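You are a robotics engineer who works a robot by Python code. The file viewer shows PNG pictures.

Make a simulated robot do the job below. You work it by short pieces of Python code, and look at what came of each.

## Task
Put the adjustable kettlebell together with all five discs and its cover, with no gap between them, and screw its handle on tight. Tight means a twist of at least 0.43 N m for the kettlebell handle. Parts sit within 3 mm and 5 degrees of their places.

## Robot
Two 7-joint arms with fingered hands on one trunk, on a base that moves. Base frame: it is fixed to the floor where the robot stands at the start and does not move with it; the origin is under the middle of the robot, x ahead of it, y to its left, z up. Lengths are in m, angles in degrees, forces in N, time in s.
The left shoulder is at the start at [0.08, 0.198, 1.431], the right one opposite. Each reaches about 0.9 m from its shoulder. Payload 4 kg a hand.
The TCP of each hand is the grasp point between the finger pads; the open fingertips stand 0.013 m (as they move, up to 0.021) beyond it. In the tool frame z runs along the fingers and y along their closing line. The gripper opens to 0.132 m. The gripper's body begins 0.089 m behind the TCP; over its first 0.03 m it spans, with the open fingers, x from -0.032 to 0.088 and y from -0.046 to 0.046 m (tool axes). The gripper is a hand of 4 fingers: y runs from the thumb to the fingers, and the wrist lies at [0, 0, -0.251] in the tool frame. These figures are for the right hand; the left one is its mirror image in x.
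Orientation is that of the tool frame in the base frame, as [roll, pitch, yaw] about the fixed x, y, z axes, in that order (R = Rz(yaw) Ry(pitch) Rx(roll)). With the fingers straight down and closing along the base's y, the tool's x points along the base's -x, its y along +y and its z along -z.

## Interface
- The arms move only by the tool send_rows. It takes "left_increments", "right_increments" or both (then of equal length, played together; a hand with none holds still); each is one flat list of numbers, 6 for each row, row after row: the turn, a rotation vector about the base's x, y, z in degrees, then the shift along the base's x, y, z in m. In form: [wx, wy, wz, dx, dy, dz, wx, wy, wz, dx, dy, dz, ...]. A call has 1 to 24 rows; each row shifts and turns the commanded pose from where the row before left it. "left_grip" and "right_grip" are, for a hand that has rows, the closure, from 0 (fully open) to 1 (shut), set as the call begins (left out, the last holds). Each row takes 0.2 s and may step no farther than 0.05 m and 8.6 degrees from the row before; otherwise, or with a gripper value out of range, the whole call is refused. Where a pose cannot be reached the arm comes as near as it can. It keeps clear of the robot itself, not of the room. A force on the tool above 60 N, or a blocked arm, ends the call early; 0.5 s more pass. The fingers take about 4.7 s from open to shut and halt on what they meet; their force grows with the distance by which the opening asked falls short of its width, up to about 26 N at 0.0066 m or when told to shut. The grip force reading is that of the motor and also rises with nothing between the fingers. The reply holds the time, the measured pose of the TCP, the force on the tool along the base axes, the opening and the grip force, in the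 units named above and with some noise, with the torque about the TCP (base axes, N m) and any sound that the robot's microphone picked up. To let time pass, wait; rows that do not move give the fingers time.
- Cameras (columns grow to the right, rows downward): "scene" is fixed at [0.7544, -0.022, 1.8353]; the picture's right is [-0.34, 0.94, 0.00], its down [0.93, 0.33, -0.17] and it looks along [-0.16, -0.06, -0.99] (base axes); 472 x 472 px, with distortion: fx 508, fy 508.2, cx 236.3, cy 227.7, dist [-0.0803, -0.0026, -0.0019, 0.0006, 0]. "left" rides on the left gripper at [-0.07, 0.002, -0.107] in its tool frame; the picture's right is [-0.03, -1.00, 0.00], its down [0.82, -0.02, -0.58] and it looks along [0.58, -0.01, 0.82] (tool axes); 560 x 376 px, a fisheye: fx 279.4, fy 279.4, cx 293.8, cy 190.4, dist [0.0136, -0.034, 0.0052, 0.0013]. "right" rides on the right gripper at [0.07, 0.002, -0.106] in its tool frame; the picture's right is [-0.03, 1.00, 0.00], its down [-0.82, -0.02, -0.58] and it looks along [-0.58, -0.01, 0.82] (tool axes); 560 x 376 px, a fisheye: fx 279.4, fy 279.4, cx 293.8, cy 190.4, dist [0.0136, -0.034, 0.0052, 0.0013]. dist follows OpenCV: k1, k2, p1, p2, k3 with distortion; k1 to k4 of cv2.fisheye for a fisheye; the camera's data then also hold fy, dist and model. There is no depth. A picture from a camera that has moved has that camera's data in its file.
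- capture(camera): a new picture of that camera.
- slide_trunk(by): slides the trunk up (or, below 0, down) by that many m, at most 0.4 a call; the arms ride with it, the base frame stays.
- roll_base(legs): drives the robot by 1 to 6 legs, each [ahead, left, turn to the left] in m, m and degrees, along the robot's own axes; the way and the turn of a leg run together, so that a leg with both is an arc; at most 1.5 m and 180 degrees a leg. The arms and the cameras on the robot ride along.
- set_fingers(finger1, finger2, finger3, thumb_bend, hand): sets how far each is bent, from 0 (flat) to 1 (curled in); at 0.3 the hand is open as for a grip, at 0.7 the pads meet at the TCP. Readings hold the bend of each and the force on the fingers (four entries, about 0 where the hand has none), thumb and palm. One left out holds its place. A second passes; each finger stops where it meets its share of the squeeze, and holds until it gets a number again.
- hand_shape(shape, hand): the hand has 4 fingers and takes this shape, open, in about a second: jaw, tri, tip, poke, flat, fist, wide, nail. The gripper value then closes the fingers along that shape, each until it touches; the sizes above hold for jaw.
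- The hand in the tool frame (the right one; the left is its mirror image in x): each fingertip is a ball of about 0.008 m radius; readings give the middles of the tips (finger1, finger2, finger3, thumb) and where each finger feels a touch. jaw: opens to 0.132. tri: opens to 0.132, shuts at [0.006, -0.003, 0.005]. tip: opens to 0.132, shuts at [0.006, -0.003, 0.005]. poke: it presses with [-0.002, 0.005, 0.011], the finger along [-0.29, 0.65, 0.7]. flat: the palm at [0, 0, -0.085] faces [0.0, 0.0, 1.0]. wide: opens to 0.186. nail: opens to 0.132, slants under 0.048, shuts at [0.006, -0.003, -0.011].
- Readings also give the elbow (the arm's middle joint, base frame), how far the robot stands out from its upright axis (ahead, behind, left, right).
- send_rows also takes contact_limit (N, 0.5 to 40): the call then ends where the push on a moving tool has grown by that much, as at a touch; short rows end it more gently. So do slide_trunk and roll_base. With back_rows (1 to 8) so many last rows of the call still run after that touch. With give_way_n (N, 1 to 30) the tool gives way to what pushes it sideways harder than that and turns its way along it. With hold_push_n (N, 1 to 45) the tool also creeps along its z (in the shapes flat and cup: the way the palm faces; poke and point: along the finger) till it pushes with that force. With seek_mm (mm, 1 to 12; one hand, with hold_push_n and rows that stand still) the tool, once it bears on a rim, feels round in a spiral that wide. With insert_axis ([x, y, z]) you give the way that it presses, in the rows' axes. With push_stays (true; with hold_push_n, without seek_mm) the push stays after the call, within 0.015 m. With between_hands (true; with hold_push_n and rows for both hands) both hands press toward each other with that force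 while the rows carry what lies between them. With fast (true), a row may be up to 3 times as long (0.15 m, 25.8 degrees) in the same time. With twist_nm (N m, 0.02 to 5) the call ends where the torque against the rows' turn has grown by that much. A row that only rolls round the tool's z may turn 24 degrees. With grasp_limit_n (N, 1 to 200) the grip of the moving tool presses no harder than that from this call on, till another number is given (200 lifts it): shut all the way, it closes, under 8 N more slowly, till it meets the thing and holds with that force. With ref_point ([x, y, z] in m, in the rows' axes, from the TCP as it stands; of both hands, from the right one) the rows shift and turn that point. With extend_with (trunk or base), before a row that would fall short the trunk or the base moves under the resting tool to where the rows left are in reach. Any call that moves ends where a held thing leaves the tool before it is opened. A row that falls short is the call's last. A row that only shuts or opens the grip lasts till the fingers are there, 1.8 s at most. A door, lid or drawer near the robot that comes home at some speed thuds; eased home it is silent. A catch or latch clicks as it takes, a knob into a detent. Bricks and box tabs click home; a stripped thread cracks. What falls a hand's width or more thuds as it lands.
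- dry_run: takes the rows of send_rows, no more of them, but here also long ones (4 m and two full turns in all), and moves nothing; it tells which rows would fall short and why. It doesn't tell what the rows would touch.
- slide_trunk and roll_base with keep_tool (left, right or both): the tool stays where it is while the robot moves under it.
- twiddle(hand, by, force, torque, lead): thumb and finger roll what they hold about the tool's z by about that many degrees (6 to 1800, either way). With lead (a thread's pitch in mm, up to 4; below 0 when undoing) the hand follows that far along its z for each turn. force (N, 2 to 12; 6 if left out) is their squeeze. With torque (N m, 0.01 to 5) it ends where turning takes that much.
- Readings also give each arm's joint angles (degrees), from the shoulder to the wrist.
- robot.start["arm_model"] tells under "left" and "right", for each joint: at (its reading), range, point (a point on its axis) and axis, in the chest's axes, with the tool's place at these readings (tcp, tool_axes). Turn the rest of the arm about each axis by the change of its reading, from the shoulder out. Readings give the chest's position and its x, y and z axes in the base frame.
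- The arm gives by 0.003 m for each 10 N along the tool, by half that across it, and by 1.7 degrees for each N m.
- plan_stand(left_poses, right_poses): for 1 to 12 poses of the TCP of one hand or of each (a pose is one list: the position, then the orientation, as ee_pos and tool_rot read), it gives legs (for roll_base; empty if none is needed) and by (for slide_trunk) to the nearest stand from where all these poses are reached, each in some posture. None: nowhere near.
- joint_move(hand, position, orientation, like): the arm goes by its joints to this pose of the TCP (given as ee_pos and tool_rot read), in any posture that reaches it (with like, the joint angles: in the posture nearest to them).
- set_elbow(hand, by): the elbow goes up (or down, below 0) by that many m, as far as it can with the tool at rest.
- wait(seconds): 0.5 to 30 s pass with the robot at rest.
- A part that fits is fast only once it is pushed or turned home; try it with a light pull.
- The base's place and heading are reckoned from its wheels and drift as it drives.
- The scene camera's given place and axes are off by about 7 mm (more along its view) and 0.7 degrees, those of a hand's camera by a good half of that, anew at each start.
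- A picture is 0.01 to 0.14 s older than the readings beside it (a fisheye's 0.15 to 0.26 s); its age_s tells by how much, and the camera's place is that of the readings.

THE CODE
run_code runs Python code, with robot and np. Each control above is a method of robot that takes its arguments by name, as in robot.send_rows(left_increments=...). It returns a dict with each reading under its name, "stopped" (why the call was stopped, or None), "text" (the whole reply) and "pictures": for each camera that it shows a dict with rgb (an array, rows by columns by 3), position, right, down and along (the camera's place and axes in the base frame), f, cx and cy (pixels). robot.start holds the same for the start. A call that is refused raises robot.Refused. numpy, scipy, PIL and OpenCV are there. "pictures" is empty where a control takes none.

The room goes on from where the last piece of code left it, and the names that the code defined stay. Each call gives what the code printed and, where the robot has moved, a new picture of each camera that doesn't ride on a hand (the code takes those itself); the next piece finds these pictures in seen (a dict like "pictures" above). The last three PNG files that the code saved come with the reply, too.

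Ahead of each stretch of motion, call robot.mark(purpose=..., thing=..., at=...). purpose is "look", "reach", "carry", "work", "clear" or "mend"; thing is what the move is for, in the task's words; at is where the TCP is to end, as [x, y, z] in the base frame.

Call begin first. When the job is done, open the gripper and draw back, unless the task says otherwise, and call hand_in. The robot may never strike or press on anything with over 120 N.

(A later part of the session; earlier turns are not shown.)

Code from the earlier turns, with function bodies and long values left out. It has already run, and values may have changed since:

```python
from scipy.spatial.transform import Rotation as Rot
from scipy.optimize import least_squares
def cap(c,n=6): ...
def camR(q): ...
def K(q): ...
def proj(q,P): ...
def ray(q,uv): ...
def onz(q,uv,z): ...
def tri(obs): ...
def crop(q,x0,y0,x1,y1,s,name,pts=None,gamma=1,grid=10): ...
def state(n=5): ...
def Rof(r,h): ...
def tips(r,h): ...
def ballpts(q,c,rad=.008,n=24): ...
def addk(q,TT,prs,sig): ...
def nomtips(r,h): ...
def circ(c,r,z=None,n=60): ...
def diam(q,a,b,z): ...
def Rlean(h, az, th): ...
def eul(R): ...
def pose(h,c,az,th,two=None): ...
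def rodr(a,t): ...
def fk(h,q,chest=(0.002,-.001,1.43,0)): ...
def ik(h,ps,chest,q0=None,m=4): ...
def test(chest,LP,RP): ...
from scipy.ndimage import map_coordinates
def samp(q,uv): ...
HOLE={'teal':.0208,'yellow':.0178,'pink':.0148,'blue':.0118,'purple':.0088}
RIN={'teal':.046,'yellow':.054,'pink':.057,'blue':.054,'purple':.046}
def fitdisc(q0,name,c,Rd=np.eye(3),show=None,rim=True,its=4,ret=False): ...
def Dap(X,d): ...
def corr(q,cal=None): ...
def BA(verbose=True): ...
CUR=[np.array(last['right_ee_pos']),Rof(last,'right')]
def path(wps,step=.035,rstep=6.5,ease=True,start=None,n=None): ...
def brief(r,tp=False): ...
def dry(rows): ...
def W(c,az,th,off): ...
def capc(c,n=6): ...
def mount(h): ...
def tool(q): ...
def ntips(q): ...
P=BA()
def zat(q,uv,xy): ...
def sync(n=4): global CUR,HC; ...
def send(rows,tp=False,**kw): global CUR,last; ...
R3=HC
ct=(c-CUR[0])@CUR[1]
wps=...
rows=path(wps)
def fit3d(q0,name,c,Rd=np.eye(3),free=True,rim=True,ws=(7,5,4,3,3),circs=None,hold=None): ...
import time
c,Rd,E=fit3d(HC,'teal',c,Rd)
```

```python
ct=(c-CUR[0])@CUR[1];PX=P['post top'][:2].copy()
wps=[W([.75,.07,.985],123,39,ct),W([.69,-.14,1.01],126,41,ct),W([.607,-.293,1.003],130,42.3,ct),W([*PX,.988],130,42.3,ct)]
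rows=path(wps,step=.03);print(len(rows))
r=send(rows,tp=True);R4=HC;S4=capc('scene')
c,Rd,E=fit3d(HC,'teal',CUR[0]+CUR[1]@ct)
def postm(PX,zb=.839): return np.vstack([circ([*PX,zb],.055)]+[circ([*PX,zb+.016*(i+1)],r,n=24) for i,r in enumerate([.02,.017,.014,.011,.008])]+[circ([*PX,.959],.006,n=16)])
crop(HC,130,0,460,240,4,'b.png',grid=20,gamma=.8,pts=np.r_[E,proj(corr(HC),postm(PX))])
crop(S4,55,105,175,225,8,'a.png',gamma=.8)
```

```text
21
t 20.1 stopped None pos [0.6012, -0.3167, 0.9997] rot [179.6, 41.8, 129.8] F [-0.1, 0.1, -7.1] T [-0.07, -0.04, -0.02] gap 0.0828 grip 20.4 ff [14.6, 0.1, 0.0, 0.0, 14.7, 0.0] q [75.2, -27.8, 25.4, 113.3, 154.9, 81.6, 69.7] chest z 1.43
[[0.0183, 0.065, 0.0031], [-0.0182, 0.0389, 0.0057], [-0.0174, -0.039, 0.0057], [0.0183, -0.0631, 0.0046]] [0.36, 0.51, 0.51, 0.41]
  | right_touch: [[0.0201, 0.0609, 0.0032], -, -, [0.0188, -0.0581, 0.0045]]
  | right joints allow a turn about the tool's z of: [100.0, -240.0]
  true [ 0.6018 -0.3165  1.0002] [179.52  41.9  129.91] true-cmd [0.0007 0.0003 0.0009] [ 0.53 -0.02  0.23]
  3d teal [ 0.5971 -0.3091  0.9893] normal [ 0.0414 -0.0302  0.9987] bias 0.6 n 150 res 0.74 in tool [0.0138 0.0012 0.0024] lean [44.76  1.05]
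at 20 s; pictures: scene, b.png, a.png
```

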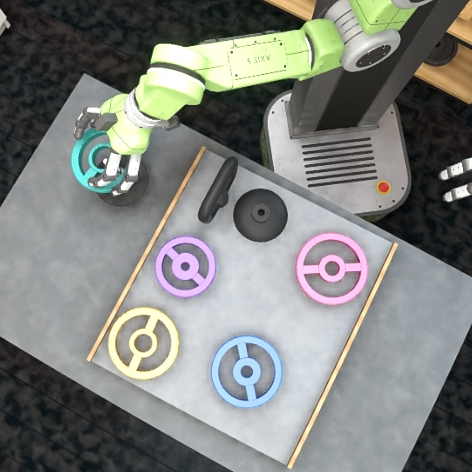

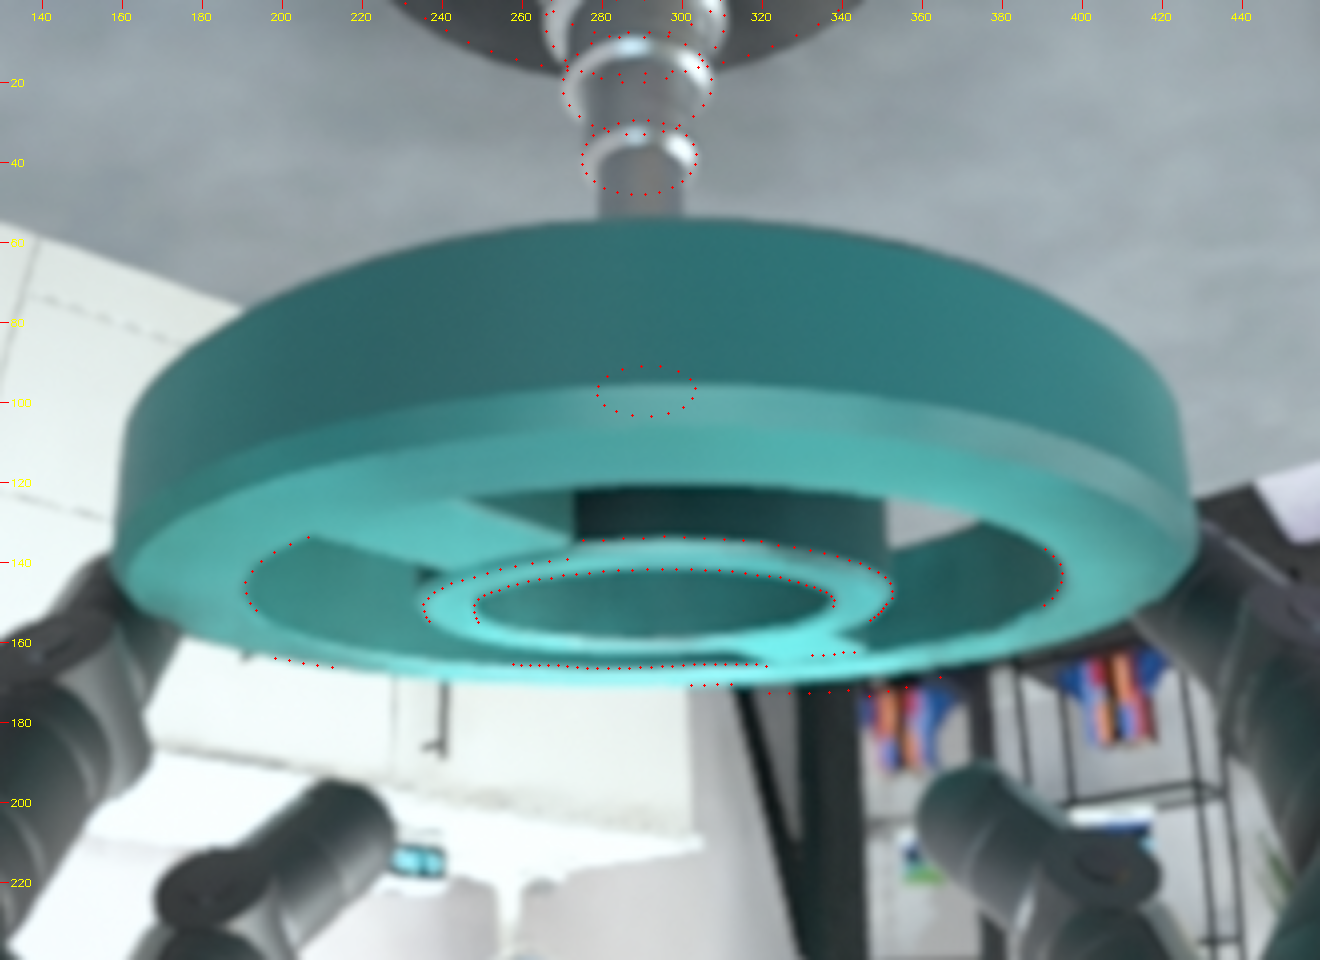

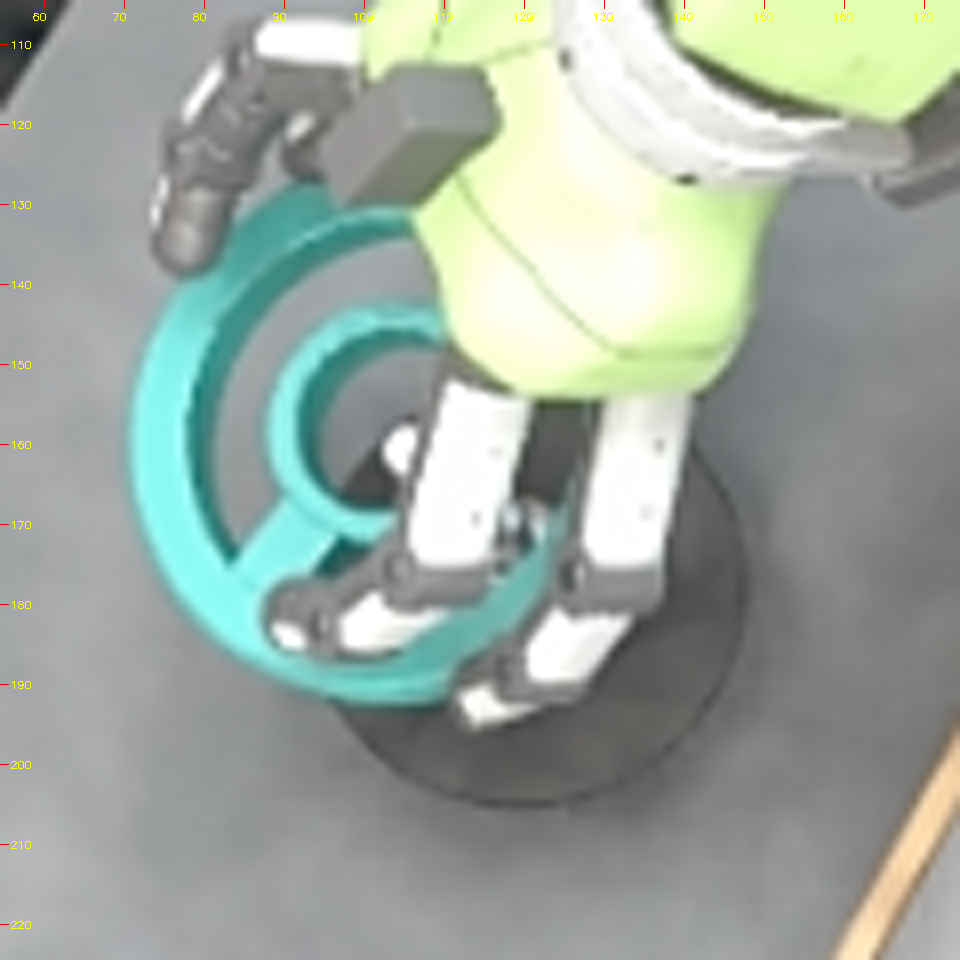

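```python
def Rdisc(lean):
    n=CUR[1]@np.array([-np.sin(np.radians(lean)),0,-np.cos(np.radians(lean))]);ax=np.cross([0,0,1],n);return Rot.from_rotvec(ax).as_matrix()
c,Rd,E=fit3d(HC,'teal',CUR[0]+CUR[1]@ct,Rdisc(50),ws=(4,3,3,2.5))
crop(HC,130,0,460,240,4,'b.png',grid=20,gamma=.8,pts=E)
crop(HC,220,0,360,70,10,'a.png',grid=10,gamma=.8,pts=proj(corr(HC),postm(PX)))
print(c-.016*Rd[:,2],PX)
```

```text
3d teal [ 0.5967 -0.3086  0.9875] normal [ 0.0877 -0.1234  0.9885] bias 0.85 n 238 res 0.24 in tool [0.0155 0.0012 0.0032] lean [50.59 -0.38]
[ 0.5953 -0.3066  0.9717] [ 0.5959 -0.308 ]
at 20 s; pictures: b.png, a.png
```

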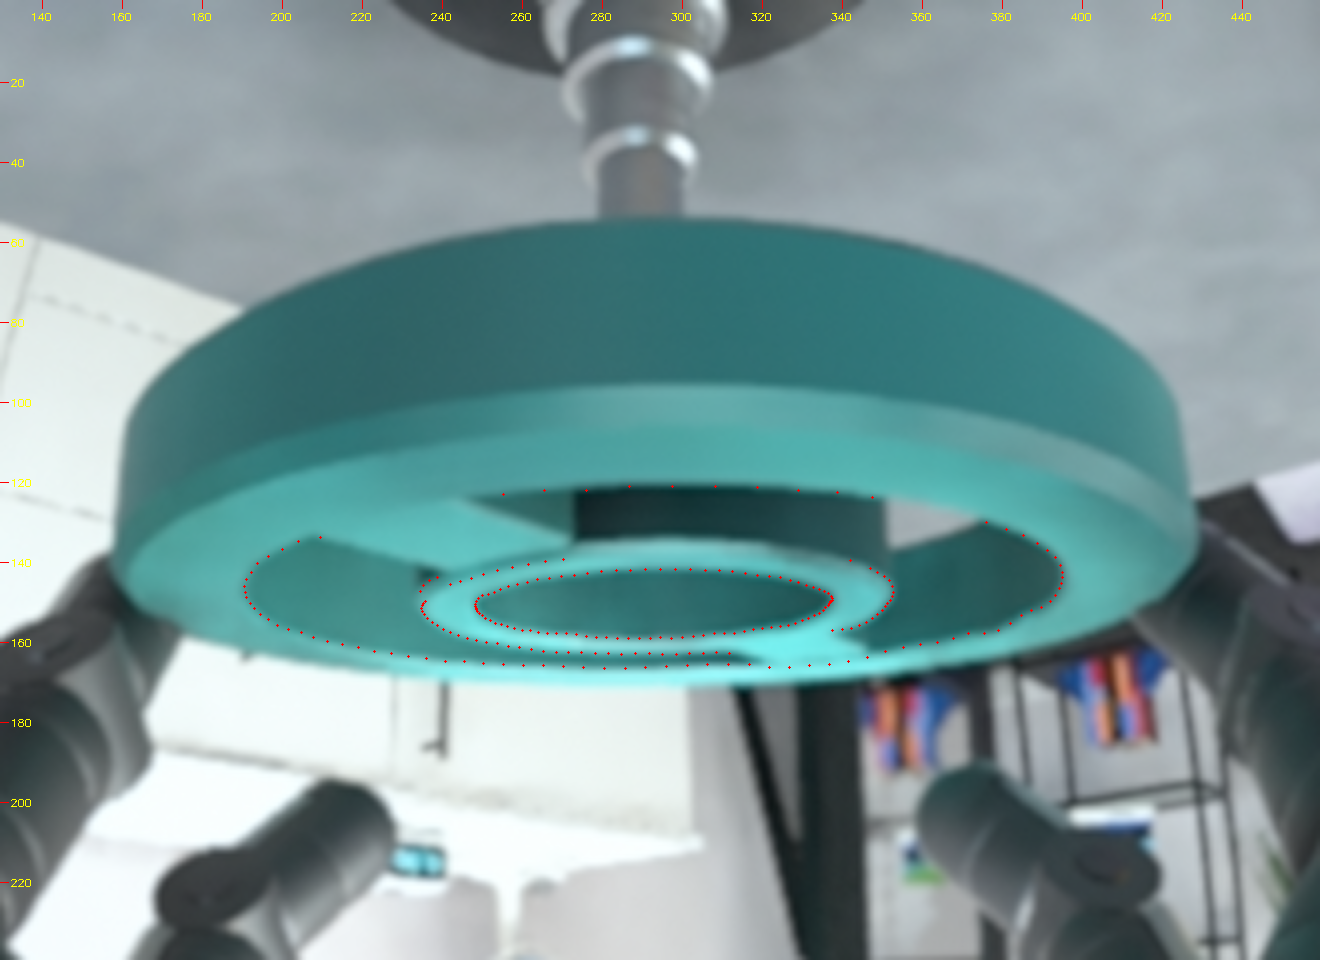

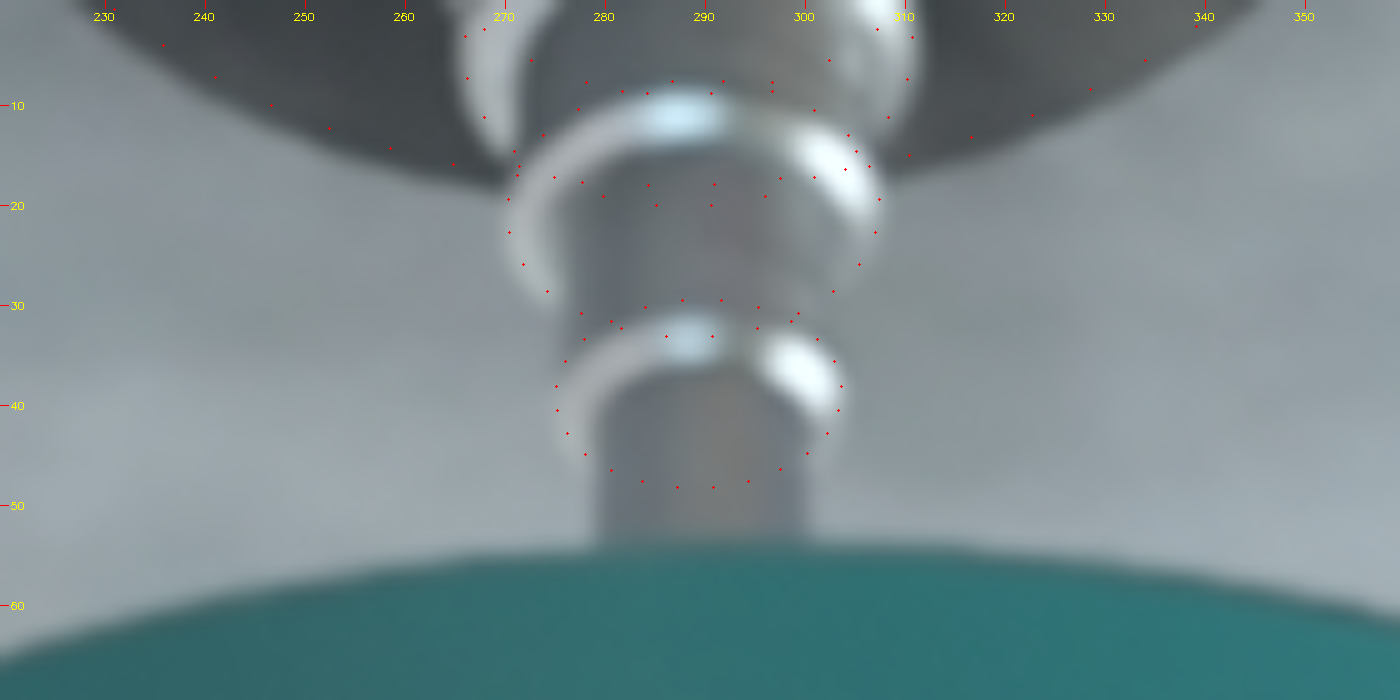

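```python
piv=c-.004*Rd[:,2]
d=np.r_[PX-piv[:2],0]
r=send(path([[CUR[0]+d+[0,0,-.03],CUR[1]],[CUR[0]+d+[0,0,-.098],CUR[1]]],step=.016),tp=True);R5=HC;S5=capc('scene')
ct=(c-tool(R4)[0])@tool(R4)[1]
c,Rd,E=fit3d(HC,'teal',CUR[0]+CUR[1]@ct,Rdisc(51.5),ws=(4,3,3,2.5))
crop(HC,130,0,460,376,3,'b.png',grid=20,gamma=.8,pts=np.r_[E,proj(corr(HC),postm(PX))])
crop(HC,240,130,340,330,6,'c.png',grid=10,gamma=.8,pts=proj(corr(HC),postm(PX)))
crop(S5,65,115,175,225,8,'a.png',gamma=.8,pts=proj(corr(S5),np.r_[circ(c*0,.0207)@Rd.T+c,circ(c*0,.046)@Rd.T+c,circ(P['post top'],.006,n=16)]))
```

```text
t 22.2 stopped None pos [0.5997, -0.3168, 0.9024] rot [179.6, 41.8, 129.8] F [-0.4, 0.3, -6.4] T [-0.06, -0.03, -0.03] gap 0.085 grip 12.2 ff [10.0, 0.1, 0.0, 0.0, 10.3, 0.0] q [75.3, -24.2, 15.6, 102.5, 161.7, 60.6, 77.2] chest z 1.43
[[0.0183, 0.065, 0.0031], [-0.0175, 0.0443, 0.006], [-0.0176, -0.0443, 0.006], [0.0184, -0.0642, 0.0044]] [0.36, 0.48, 0.48, 0.42]
  | right_touch: [[0.0194, 0.059, 0.0034], -, -, [0.0197, -0.0578, 0.0043]]
  | right joints allow a turn about the tool's z of: [90.0, -250.0]
  true [ 0.6004 -0.3169  0.9025] [179.57  41.96 129.85] true-cmd [-0.001  -0.0004  0.0002] [-0.06 -0.01 -0.09]
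  3d teal [ 0.5956 -0.309   0.8894] normal [ 0.0955 -0.1323  0.9866] bias 0.75 n 202 res 0.31 in tool [0.0155 0.0013 0.0036] lean [51.32 -0.38]
at 22 s; pictures: scene, b.png, c.png, a.png
```

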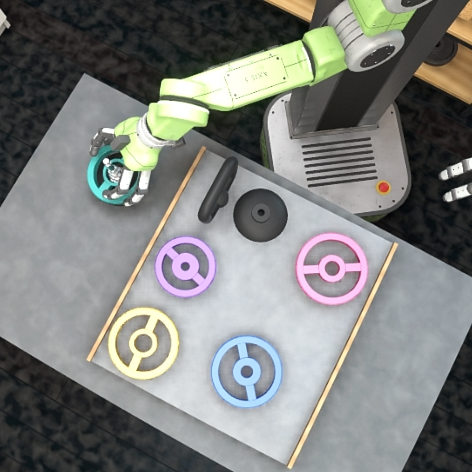

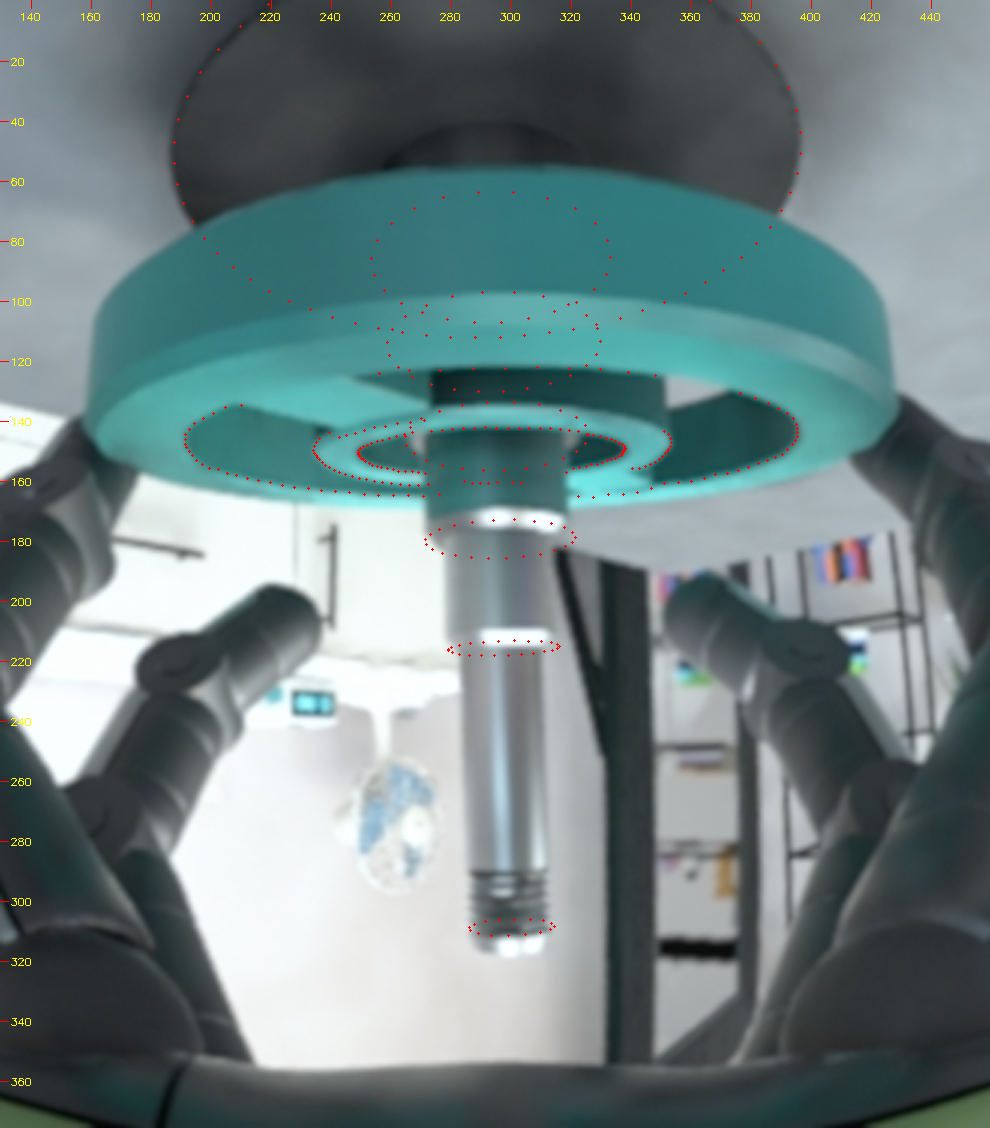

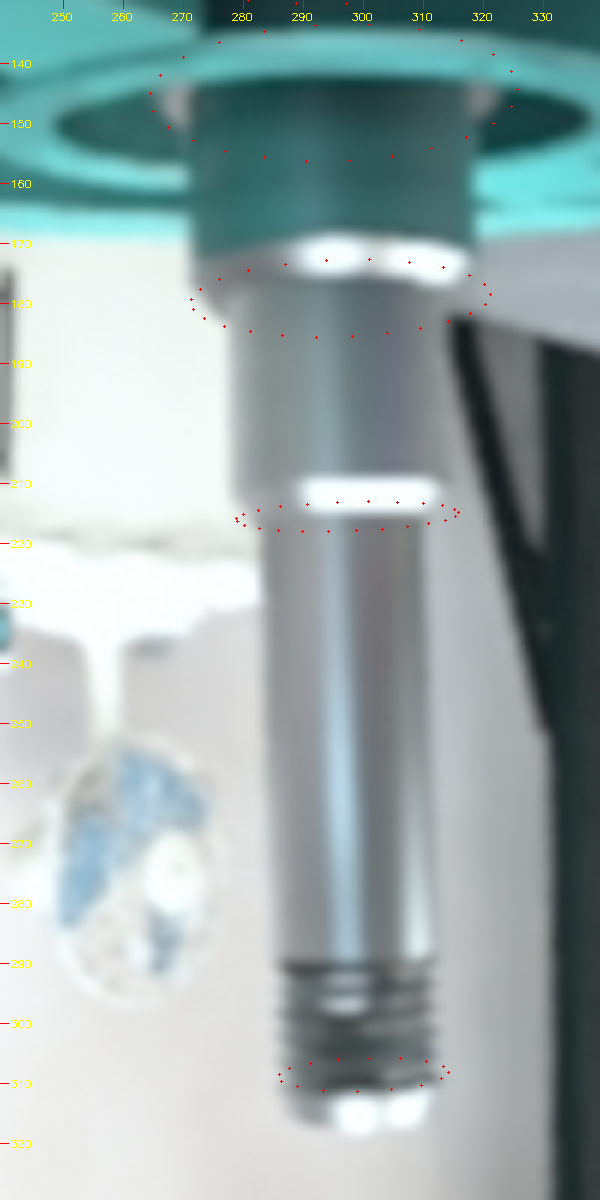

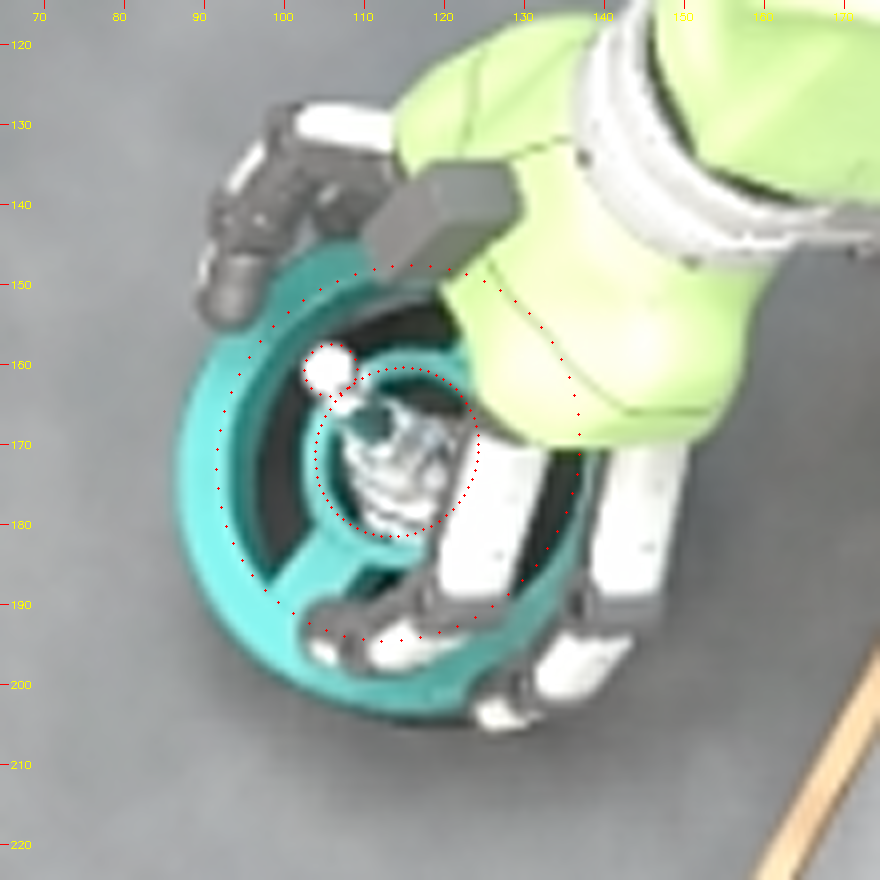

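```python
piv=c-.004*Rd[:,2];pt=(piv-CUR[0])@CUR[1]
tg=np.array([.5953,-.3086])
w=W([*tg,.849],122,42,pt)
rows=path([W([*tg,.870],122,42,pt),w],step=.004,rstep=3);dry(rows)
r=send(rows,tp=True,contact_limit=9,right_grip=.44);R6=HC;S6=capc('scene')
for l in [42,47,52]: c,Rd,E=fit3d(HC,'teal',CUR[0]+CUR[1]@ct,Rdisc(l),ws=(4,3,3,2.5))
crop(HC,130,0,460,376,3,'b.png',grid=20,gamma=.8)
crop(S6,65,115,175,225,8,'a.png',gamma=.8)
```

```text
11 every row is in reach
right fingertips at the last pose, as now bent (base frame): [[0.648, -0.274, 0.851], [0.646, -0.309, 0.873], [0.571, -0.356, 0.873], [0.539, -0.342, 0.85]]
t 24.9 stopped None pos [0.5995, -0.3171, 0.8678] rot [-179.7, 42.2, 122.3] F [0.3, -1.2, 1.6] T [-0.05, 0.04, -0.05] gap 0.0691 grip 10.0 ff [28.0, 0.1, 0.0, 0.0, 28.2, 0.0] q [69.7, -21.2, 12.1, 96.9, 150.0, 55.7, 97.8] chest z 1.4315
[[0.0183, 0.065, 0.0031], [-0.0176, 0.0104, -0.0009], [-0.0182, -0.0099, -0.0012], [0.018, -0.0621, 0.0044]] [0.36, 0.71, 0.71, 0.43]
  | right_touch: [[0.0191, 0.0594, 0.0036], -, -, [0.0185, -0.0586, 0.0041]]
  | right joints allow a turn about the tool's z of: [70.0, -270.0]
  true [ 0.5991 -0.3173  0.8691] [-179.53   42.37  122.36] true-cmd [-0.0003  0.0003  0.003 ] [-0.5   0.1   0.05]
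  3d teal [ 0.595  -0.3082  0.8566] normal [ 0.0071 -0.0074  0.9999] bias 0.55 n 177 res 0.35 in tool [0.0157 0.0014 0.0026] lean [42.94 -0.23]
  3d teal [ 0.595  -0.3083  0.8566] normal [ 0.0078 -0.0082  0.9999] bias 0.46 n 171 res 0.36 in tool [0.0157 0.0014 0.0026] lean [43.   -0.22]
  3d teal [ 0.5952 -0.3088  0.8569] normal [ 0.032  -0.0494  0.9983] bias 0.38 n 148 res 0.64 in tool [0.015  0.0013 0.0028] lean [45.75 -0.3 ]
at 25 s; pictures: scene, b.png, a.png
```

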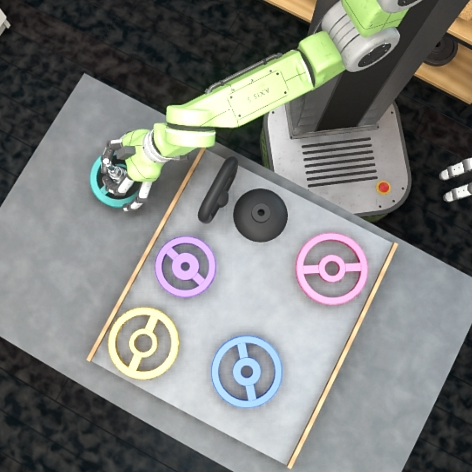

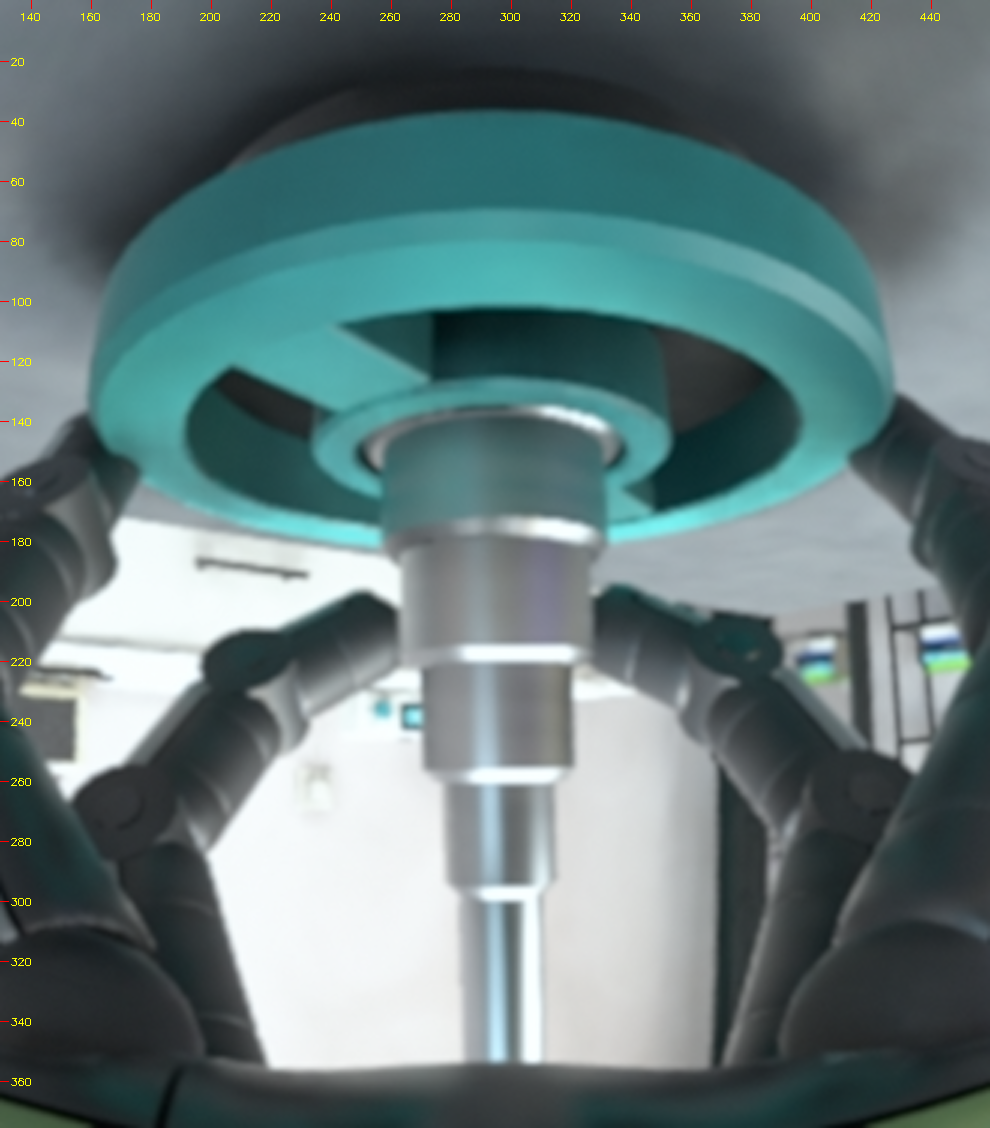

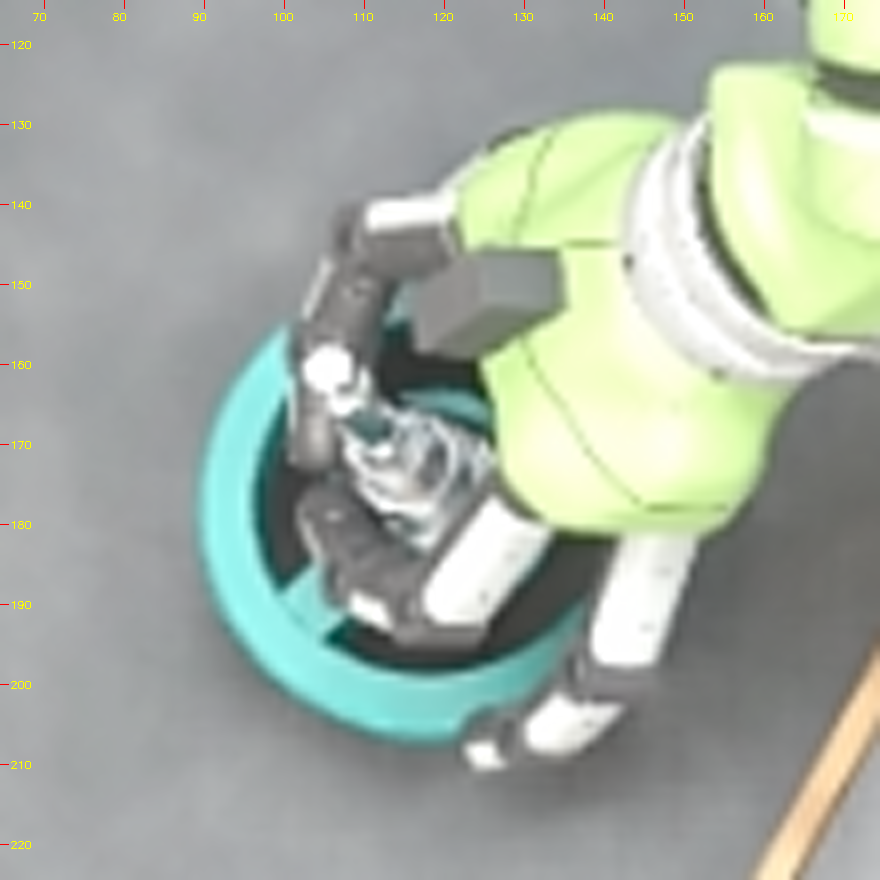

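```python
PX=np.array([.595,-.3082]);o4=np.array([0,0,.0045])
wps=[W([.604,-.314,.95],121,36,o4),W([.645,-.285,1.012],119,24,o4),W([.80,-.185,1.0],114,5,o4),W([*P['yellow'][:2],.955],112,0,o4)]
rows=path(wps);dry(rows)
print(ik('right',np.r_[P['yellow'][:2],.844,eul(Rlean('right',112,0))],(.158,.131,1.37,28.2),np.array([42,30,20,30,150,95,100])))
robot.mark(purpose='clear',thing='teal disc',at=wps[0][0].tolist())
r=robot.hand_shape(shape='wide',hand='right');brief(r,True);sync()
crop(HC,0,0,560,376,2,'b.png',grid=20,gamma=.8)
```

```text
15 every row is in reach
right fingertips at the last pose, as now bent (base frame): [[0.932, -0.1, 0.953], [0.894, -0.154, 0.957], [0.876, -0.161, 0.957], [0.814, -0.147, 0.952]]
(array([ 41.7898,  46.9493,   8.7945,  22.7787, 151.7731,  93.9864, 116.2113]), np.float64(0.0009514343689886833))
t 25.8 stopped None pos [0.5992, -0.3173, 0.8663] rot [-179.8, 42.1, 122.2] F [0.0, 0.8, 0.5] T [0.0, -0.02, -0.03] gap 0.1613 grip 0.1 ff [0.0, 0.0, 0.0, 0.0, 0.0, 0.0] q [69.9, -21.1, 12.0, 96.7, 150.4, 55.5, 97.6] chest z 1.4295
[[0.0181, 0.1009, -0.0118], [-0.0178, 0.098, -0.0091], [-0.0186, -0.0983, -0.0101], [0.0179, -0.0973, -0.01]] [0.03, 0.07, 0.07, 0.24]
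  true [ 0.5981 -0.3178  0.8651] [-179.73   42.1   122.3 ] true-cmd [-0.001  -0.0004 -0.004 ] [0.31 0.02 0.07]
at 26 s; pictures: scene, b.png
```

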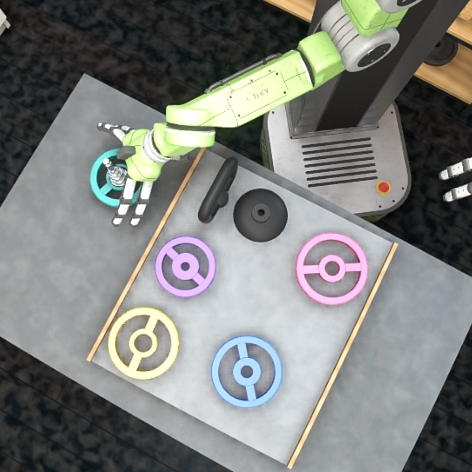

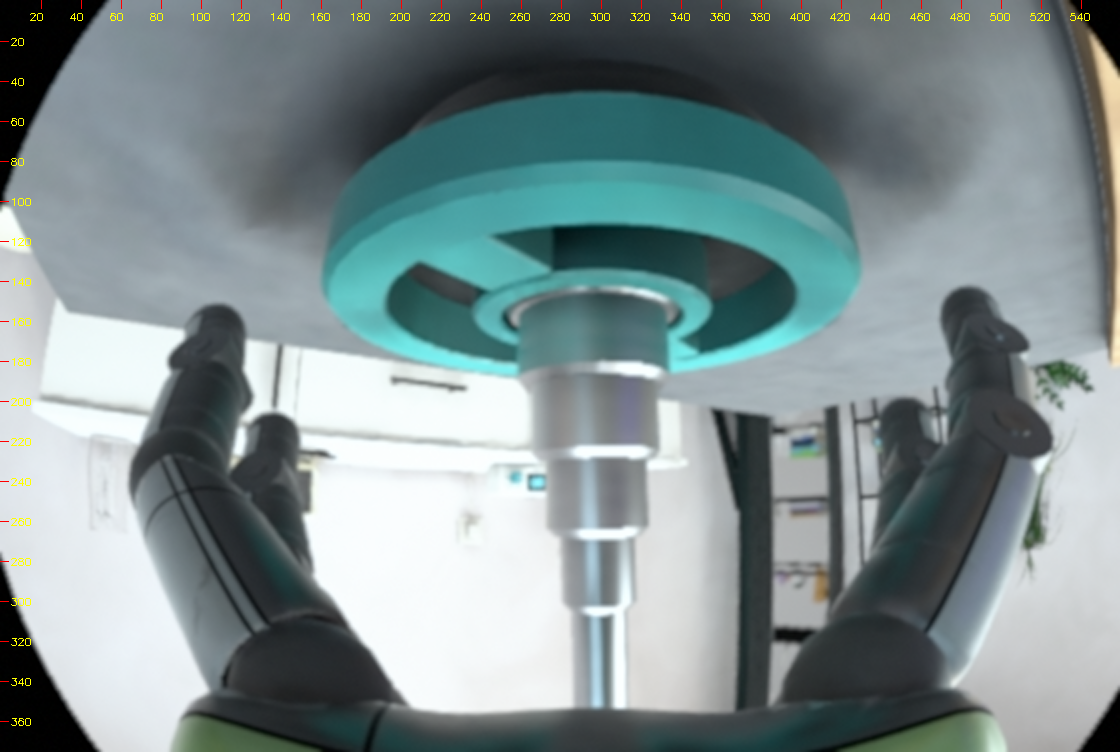

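```python
robot.mark(purpose='reach',thing='yellow disc',at=[*P['yellow'][:2],.844])
wps[-1]=W([*P['yellow'][:2],.96],112,0,o4)
r=send(path(wps),right_grip=.19,tp=True)
r=robot.slide_trunk(by=-.07);last=r;brief(r,True);sync();R7=HC
c,Rd,E=fit3d(HC,'yellow',P['yellow'])
c,Rd,E=fit3d(HC,'yellow',P['yellow'],free=False)
def tipsw(): return CUR[0]+np.array(last['right_fingertips'])@CUR[1].T
T=tipsw();T[:,2]=.839
crop(HC,0,0,560,376,2,'b.png',grid=20,gamma=.8,pts=np.vstack([E]+[proj(corr(HC),circ(t,.008,n=16)) for t in T]))
dry([[0,0,0,0,0,-.05]])
```

```text
t 29.5 stopped None pos [0.8796, -0.1402, 0.9655] rot [180.0, -0.2, 111.7] F [0.3, -0.5, 0.3] T [-0.04, 0.0, 0.01] gap 0.1513 grip 0.1 ff [0.1, 0.0, 0.1, 0.0, 0.1, 0.0] q [41.8, 42.2, 8.3, 44.7, 140.9, 116.9, 105.5] chest z 1.4296
[[0.0176, 0.0844, -0.0008], [-0.0183, 0.0834, 0.0003], [-0.0182, -0.0829, -0.0003], [0.0177, -0.0828, -0.0001]] [0.21, 0.21, 0.22, 0.17]
  | right joints allow a turn about the tool's z of: [60.0, -280.0]
  true [ 0.8805 -0.1412  0.9654] [179.97   0.   111.85] true-cmd [ 0.002  -0.001   0.0009] [ 0.01 -0.03 -0.15]
t 30.9 stopped None pos [0.8795, -0.1404, 0.8947] rot [-179.9, -0.2, 111.7] F [0.4, -0.4, -0.9] T [-0.04, -0.02, -0.02] gap 0.1513 grip 0.1 ff [0.0, 0.1, 0.1, 0.0, 0.1, 0.1] q [41.8, 42.7, 7.5, 44.6, 141.2, 116.4, 105.7] chest z 1.3615
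[[0.0176, 0.0844, -0.0008], [-0.0183, 0.0834, 0.0003], [-0.0182, -0.0829, -0.0003], [0.0177, -0.0828, -0.0001]] [0.21, 0.21, 0.22, 0.17]
  true [ 0.881  -0.1404  0.8951] [179.95  -0.1  111.84] true-cmd [ 0.0005  0.0008 -0.0703] [ 0.1   0.02 -0.01]
  3d yellow [ 0.8806 -0.1421  0.846 ] normal [ 0.0007 -0.0009  1.    ] bias 0.41 n 266 res 0.19 in tool [-0.0014 -0.001   0.0491] lean [-0.04  0.07]
  3d yellow [ 0.8806 -0.1421  0.8459] normal [-0. -0.  1.] bias 0.42 n 266 res 0.19 in tool [-0.0014 -0.001   0.0492] lean [-0.1   0.05]
1 every row is in reach
right fingertips at the last pose, as now bent (base frame): [[0.951, -0.093, 0.846], [0.963, -0.127, 0.845], [0.809, -0.189, 0.845], [0.796, -0.155, 0.845]]
at 31 s; pictures: scene, b.png
```

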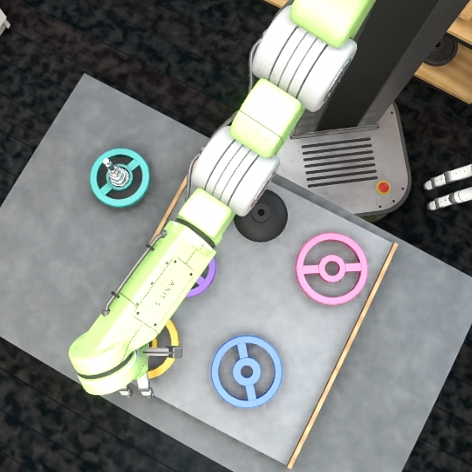

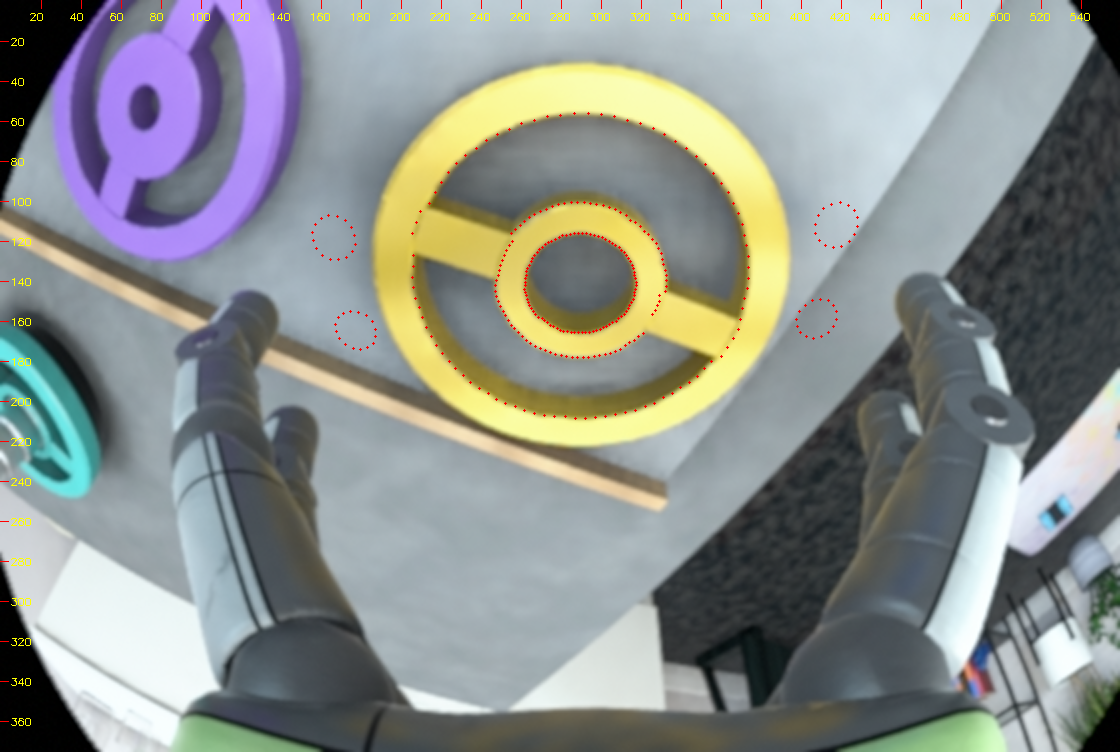

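```python
cy=c.copy()
w=W([*cy[:2],cy[2]-.0062],112,0,[0,0,.004])
r=send(path([[w[0]+[0,0,.02],w[1]],w],step=.012),contact_limit=6)
c,Rd,E=fit3d(HC,'yellow',cy,free=False)
e=(c-CUR[0])@CUR[1]
if not r['stopped'] and abs(e[0])<.003 and abs(e[1])<.003 and -.0045<e[2]<0:
    r=send(np.zeros((1,6)),right_grip=.6,tp=True)
    c,Rd,E=fit3d(HC,'yellow',c)
crop(HC,0,0,560,376,2,'b.png',grid=20,gamma=.8,pts=E)
```

```text
t 33.5 stopped None pos [0.8787, -0.1428, 0.8423] rot [-179.9, -0.2, 111.8] F [-0.9, -0.4, -0.4] T [0.0, -0.01, 0.01] gap 0.1513 grip 0.1 ff [0.1, 0.0, 0.1, 0.0, 0.0, 0.1] q [42.0, 48.3, -0.9, 36.8, 148.6, 101.6, 112.9] chest z 1.3615
  | right joints allow a turn about the tool's z of: [60.0, -290.0]
  true [ 0.8799 -0.144   0.8439] [-179.96   -0.1   111.82] true-cmd [-0.0007 -0.002   0.0002] [ 0.08  0.08 -0.18]
  3d yellow [ 0.8798 -0.1441  0.8446] normal [ 0. -0.  1.] bias 0.54 n 262 res 0.26 in tool [-0.     -0.0001 -0.0007] lean [-0.1  -0.04]
t 34.8 stopped None pos [0.8807, -0.1418, 0.8445] rot [179.9, -0.2, 111.8] F [2.4, 1.0, 0.5] T [0.07, 0.01, -0.02] gap 0.1245 grip 25.9 ff [24.1, 23.7, 25.4, 0.1, 19.3, 0.1] q [42.0, 48.2, -0.7, 37.0, 148.6, 101.7, 112.9] chest z 1.3616
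[[0.0177, 0.0667, 0.0064], [-0.0176, 0.0678, 0.0057], [-0.018, -0.0707, 0.005], [0.0182, -0.0711, 0.0051]] [0.34, 0.34, 0.32, 0.32]
  | left_mean force: [-0.44, 0.14, 0.25]
  | right_mean force: [1.04, -0.02, 0.02]
  | right_touch: [[0.0174, 0.0629, 0.0044], [-0.0165, 0.0633, 0.0042], [-0.0181, -0.0656, 0.0041], [0.0175, -0.0655, 0.0022]]
  | right joints allow a turn about the tool's z of: [60.0, -290.0]
  true [ 0.8807 -0.1425  0.8443] [179.9    0.02 111.86] true-cmd [0.0008 0.0015 0.0004] [-0.05 -0.18  0.04]
  3d yellow [ 0.8796 -0.1428  0.8458] normal [0.0016 0.0024 1.    ] bias 0.54 n 265 res 0.25 in tool [ 0.0002 -0.0011 -0.0015] lean [-0.08  0.24]
at 35 s; pictures: scene, b.png
```

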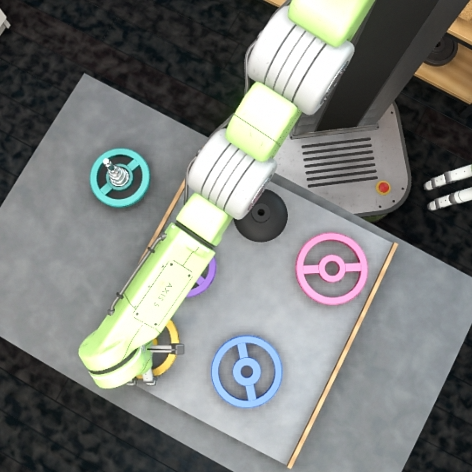

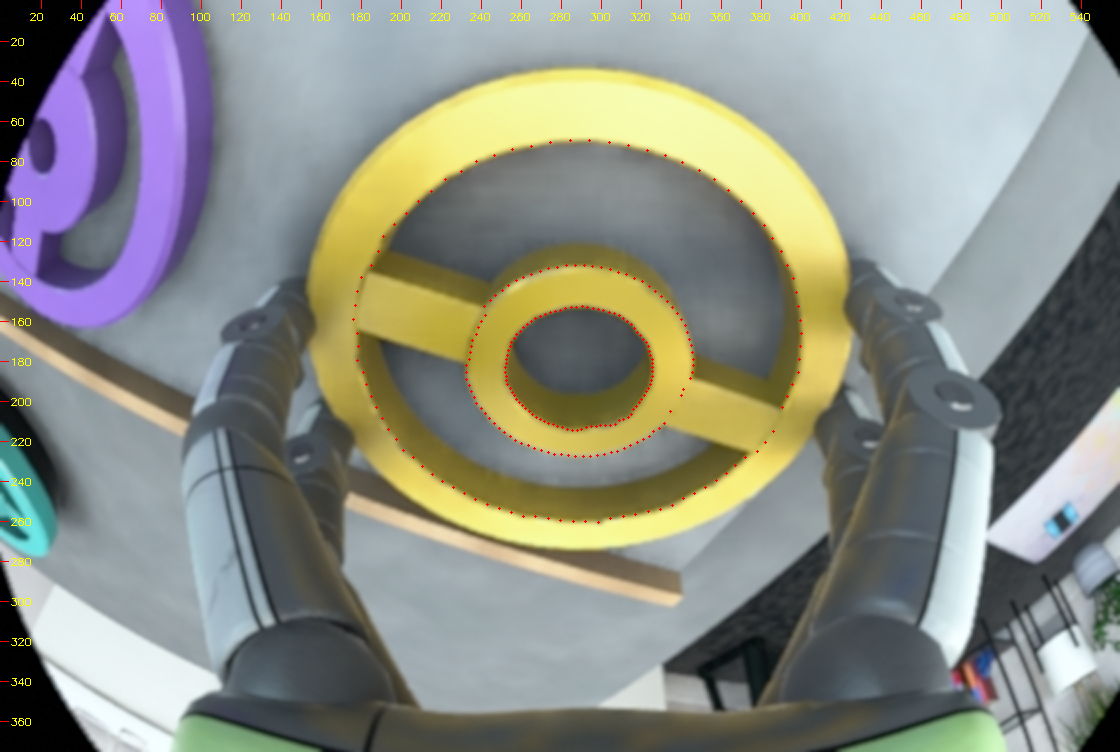

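```python
ct=(c-CUR[0])@CUR[1]
wps=[W(c+[0,0,.03],112,0,ct),W([.82,-.18,.965],114,0,ct),W([.69,-.255,.998],117,0,ct),W([*PX,.99],120,0,ct)]
rows=path(wps,step=.028);tx=robot.dry_run(right_increments=[float(v) for v in np.ravel(np.r_[rows,[[0,0,0,0,0,-.11]]])])['text'];print(len(rows),tx)
def look(name,ct,rim=True):
    global c,Rd,E,SC
    c,Rd,E=fit3d(HC,name,CUR[0]+CUR[1]@ct,ws=(5,4,3,3),rim=rim);SC=capc('scene')
    crop(HC,130,0,460,376,3,'b.png',grid=20,gamma=.8,pts=np.r_[E,proj(corr(HC),postm(PX))])
def postm(PX,zb=.8395): return np.vstack([circ([*PX,zb+.016*(i+1)-.0015],r,n=24) for i,r in enumerate([.02,.017,.014,.011,.008])]+[circ([*PX,.9605],.006,n=16)])
if tx.startswith('every'):
    robot.mark(purpose='carry',thing='yellow disc',at=[*PX,.875])
    r=send(rows,tp=True);look('yellow',ct);R8=HC
```

```text
17 every row is in reach
right fingertips at the last pose, as now bent (base frame): [[0.643, -0.259, 0.872], [0.662, -0.29, 0.872], [0.542, -0.359, 0.873], [0.524, -0.328, 0.873]]
t 38.6 stopped None pos [0.5936, -0.309, 0.9877] rot [-179.6, -0.1, 120.1] F [-0.6, -0.4, -7.1] T [0.0, 0.02, 0.0] gap 0.1242 grip 26.1 ff [24.2, 24.0, 27.6, 0.1, 20.0, 0.1] q [76.0, -14.5, 70.4, 61.0, 109.3, 159.8, 31.8] chest z 1.3611
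[[0.0177, 0.0667, 0.0064], [-0.0179, 0.0662, 0.0065], [-0.018, -0.0707, 0.005], [0.0182, -0.0711, 0.0051]] [0.34, 0.34, 0.32, 0.33]
  | right_touch: [[0.018, 0.0632, 0.0039], [-0.017, 0.0633, 0.0036], [-0.0179, -0.0652, 0.0031], [0.0163, -0.0656, 0.0024]]
  | right joints allow a turn about the tool's z of: [140.0, -220.0]
  true [ 0.5941 -0.3087  0.9883] [-179.68   -0.06  119.99] true-cmd [-0.002  -0.0009 -0.0002] [-0.11  0.31 -0.01]
  3d yellow [ 0.5928 -0.3088  0.9897] normal [0.0033 0.0045 1.    ] bias 0.3 n 248 res 0.38 in tool [ 0.0005 -0.0011 -0.0013] lean [-0.19 -0.03]
at 39 s; pictures: scene, b.png
```

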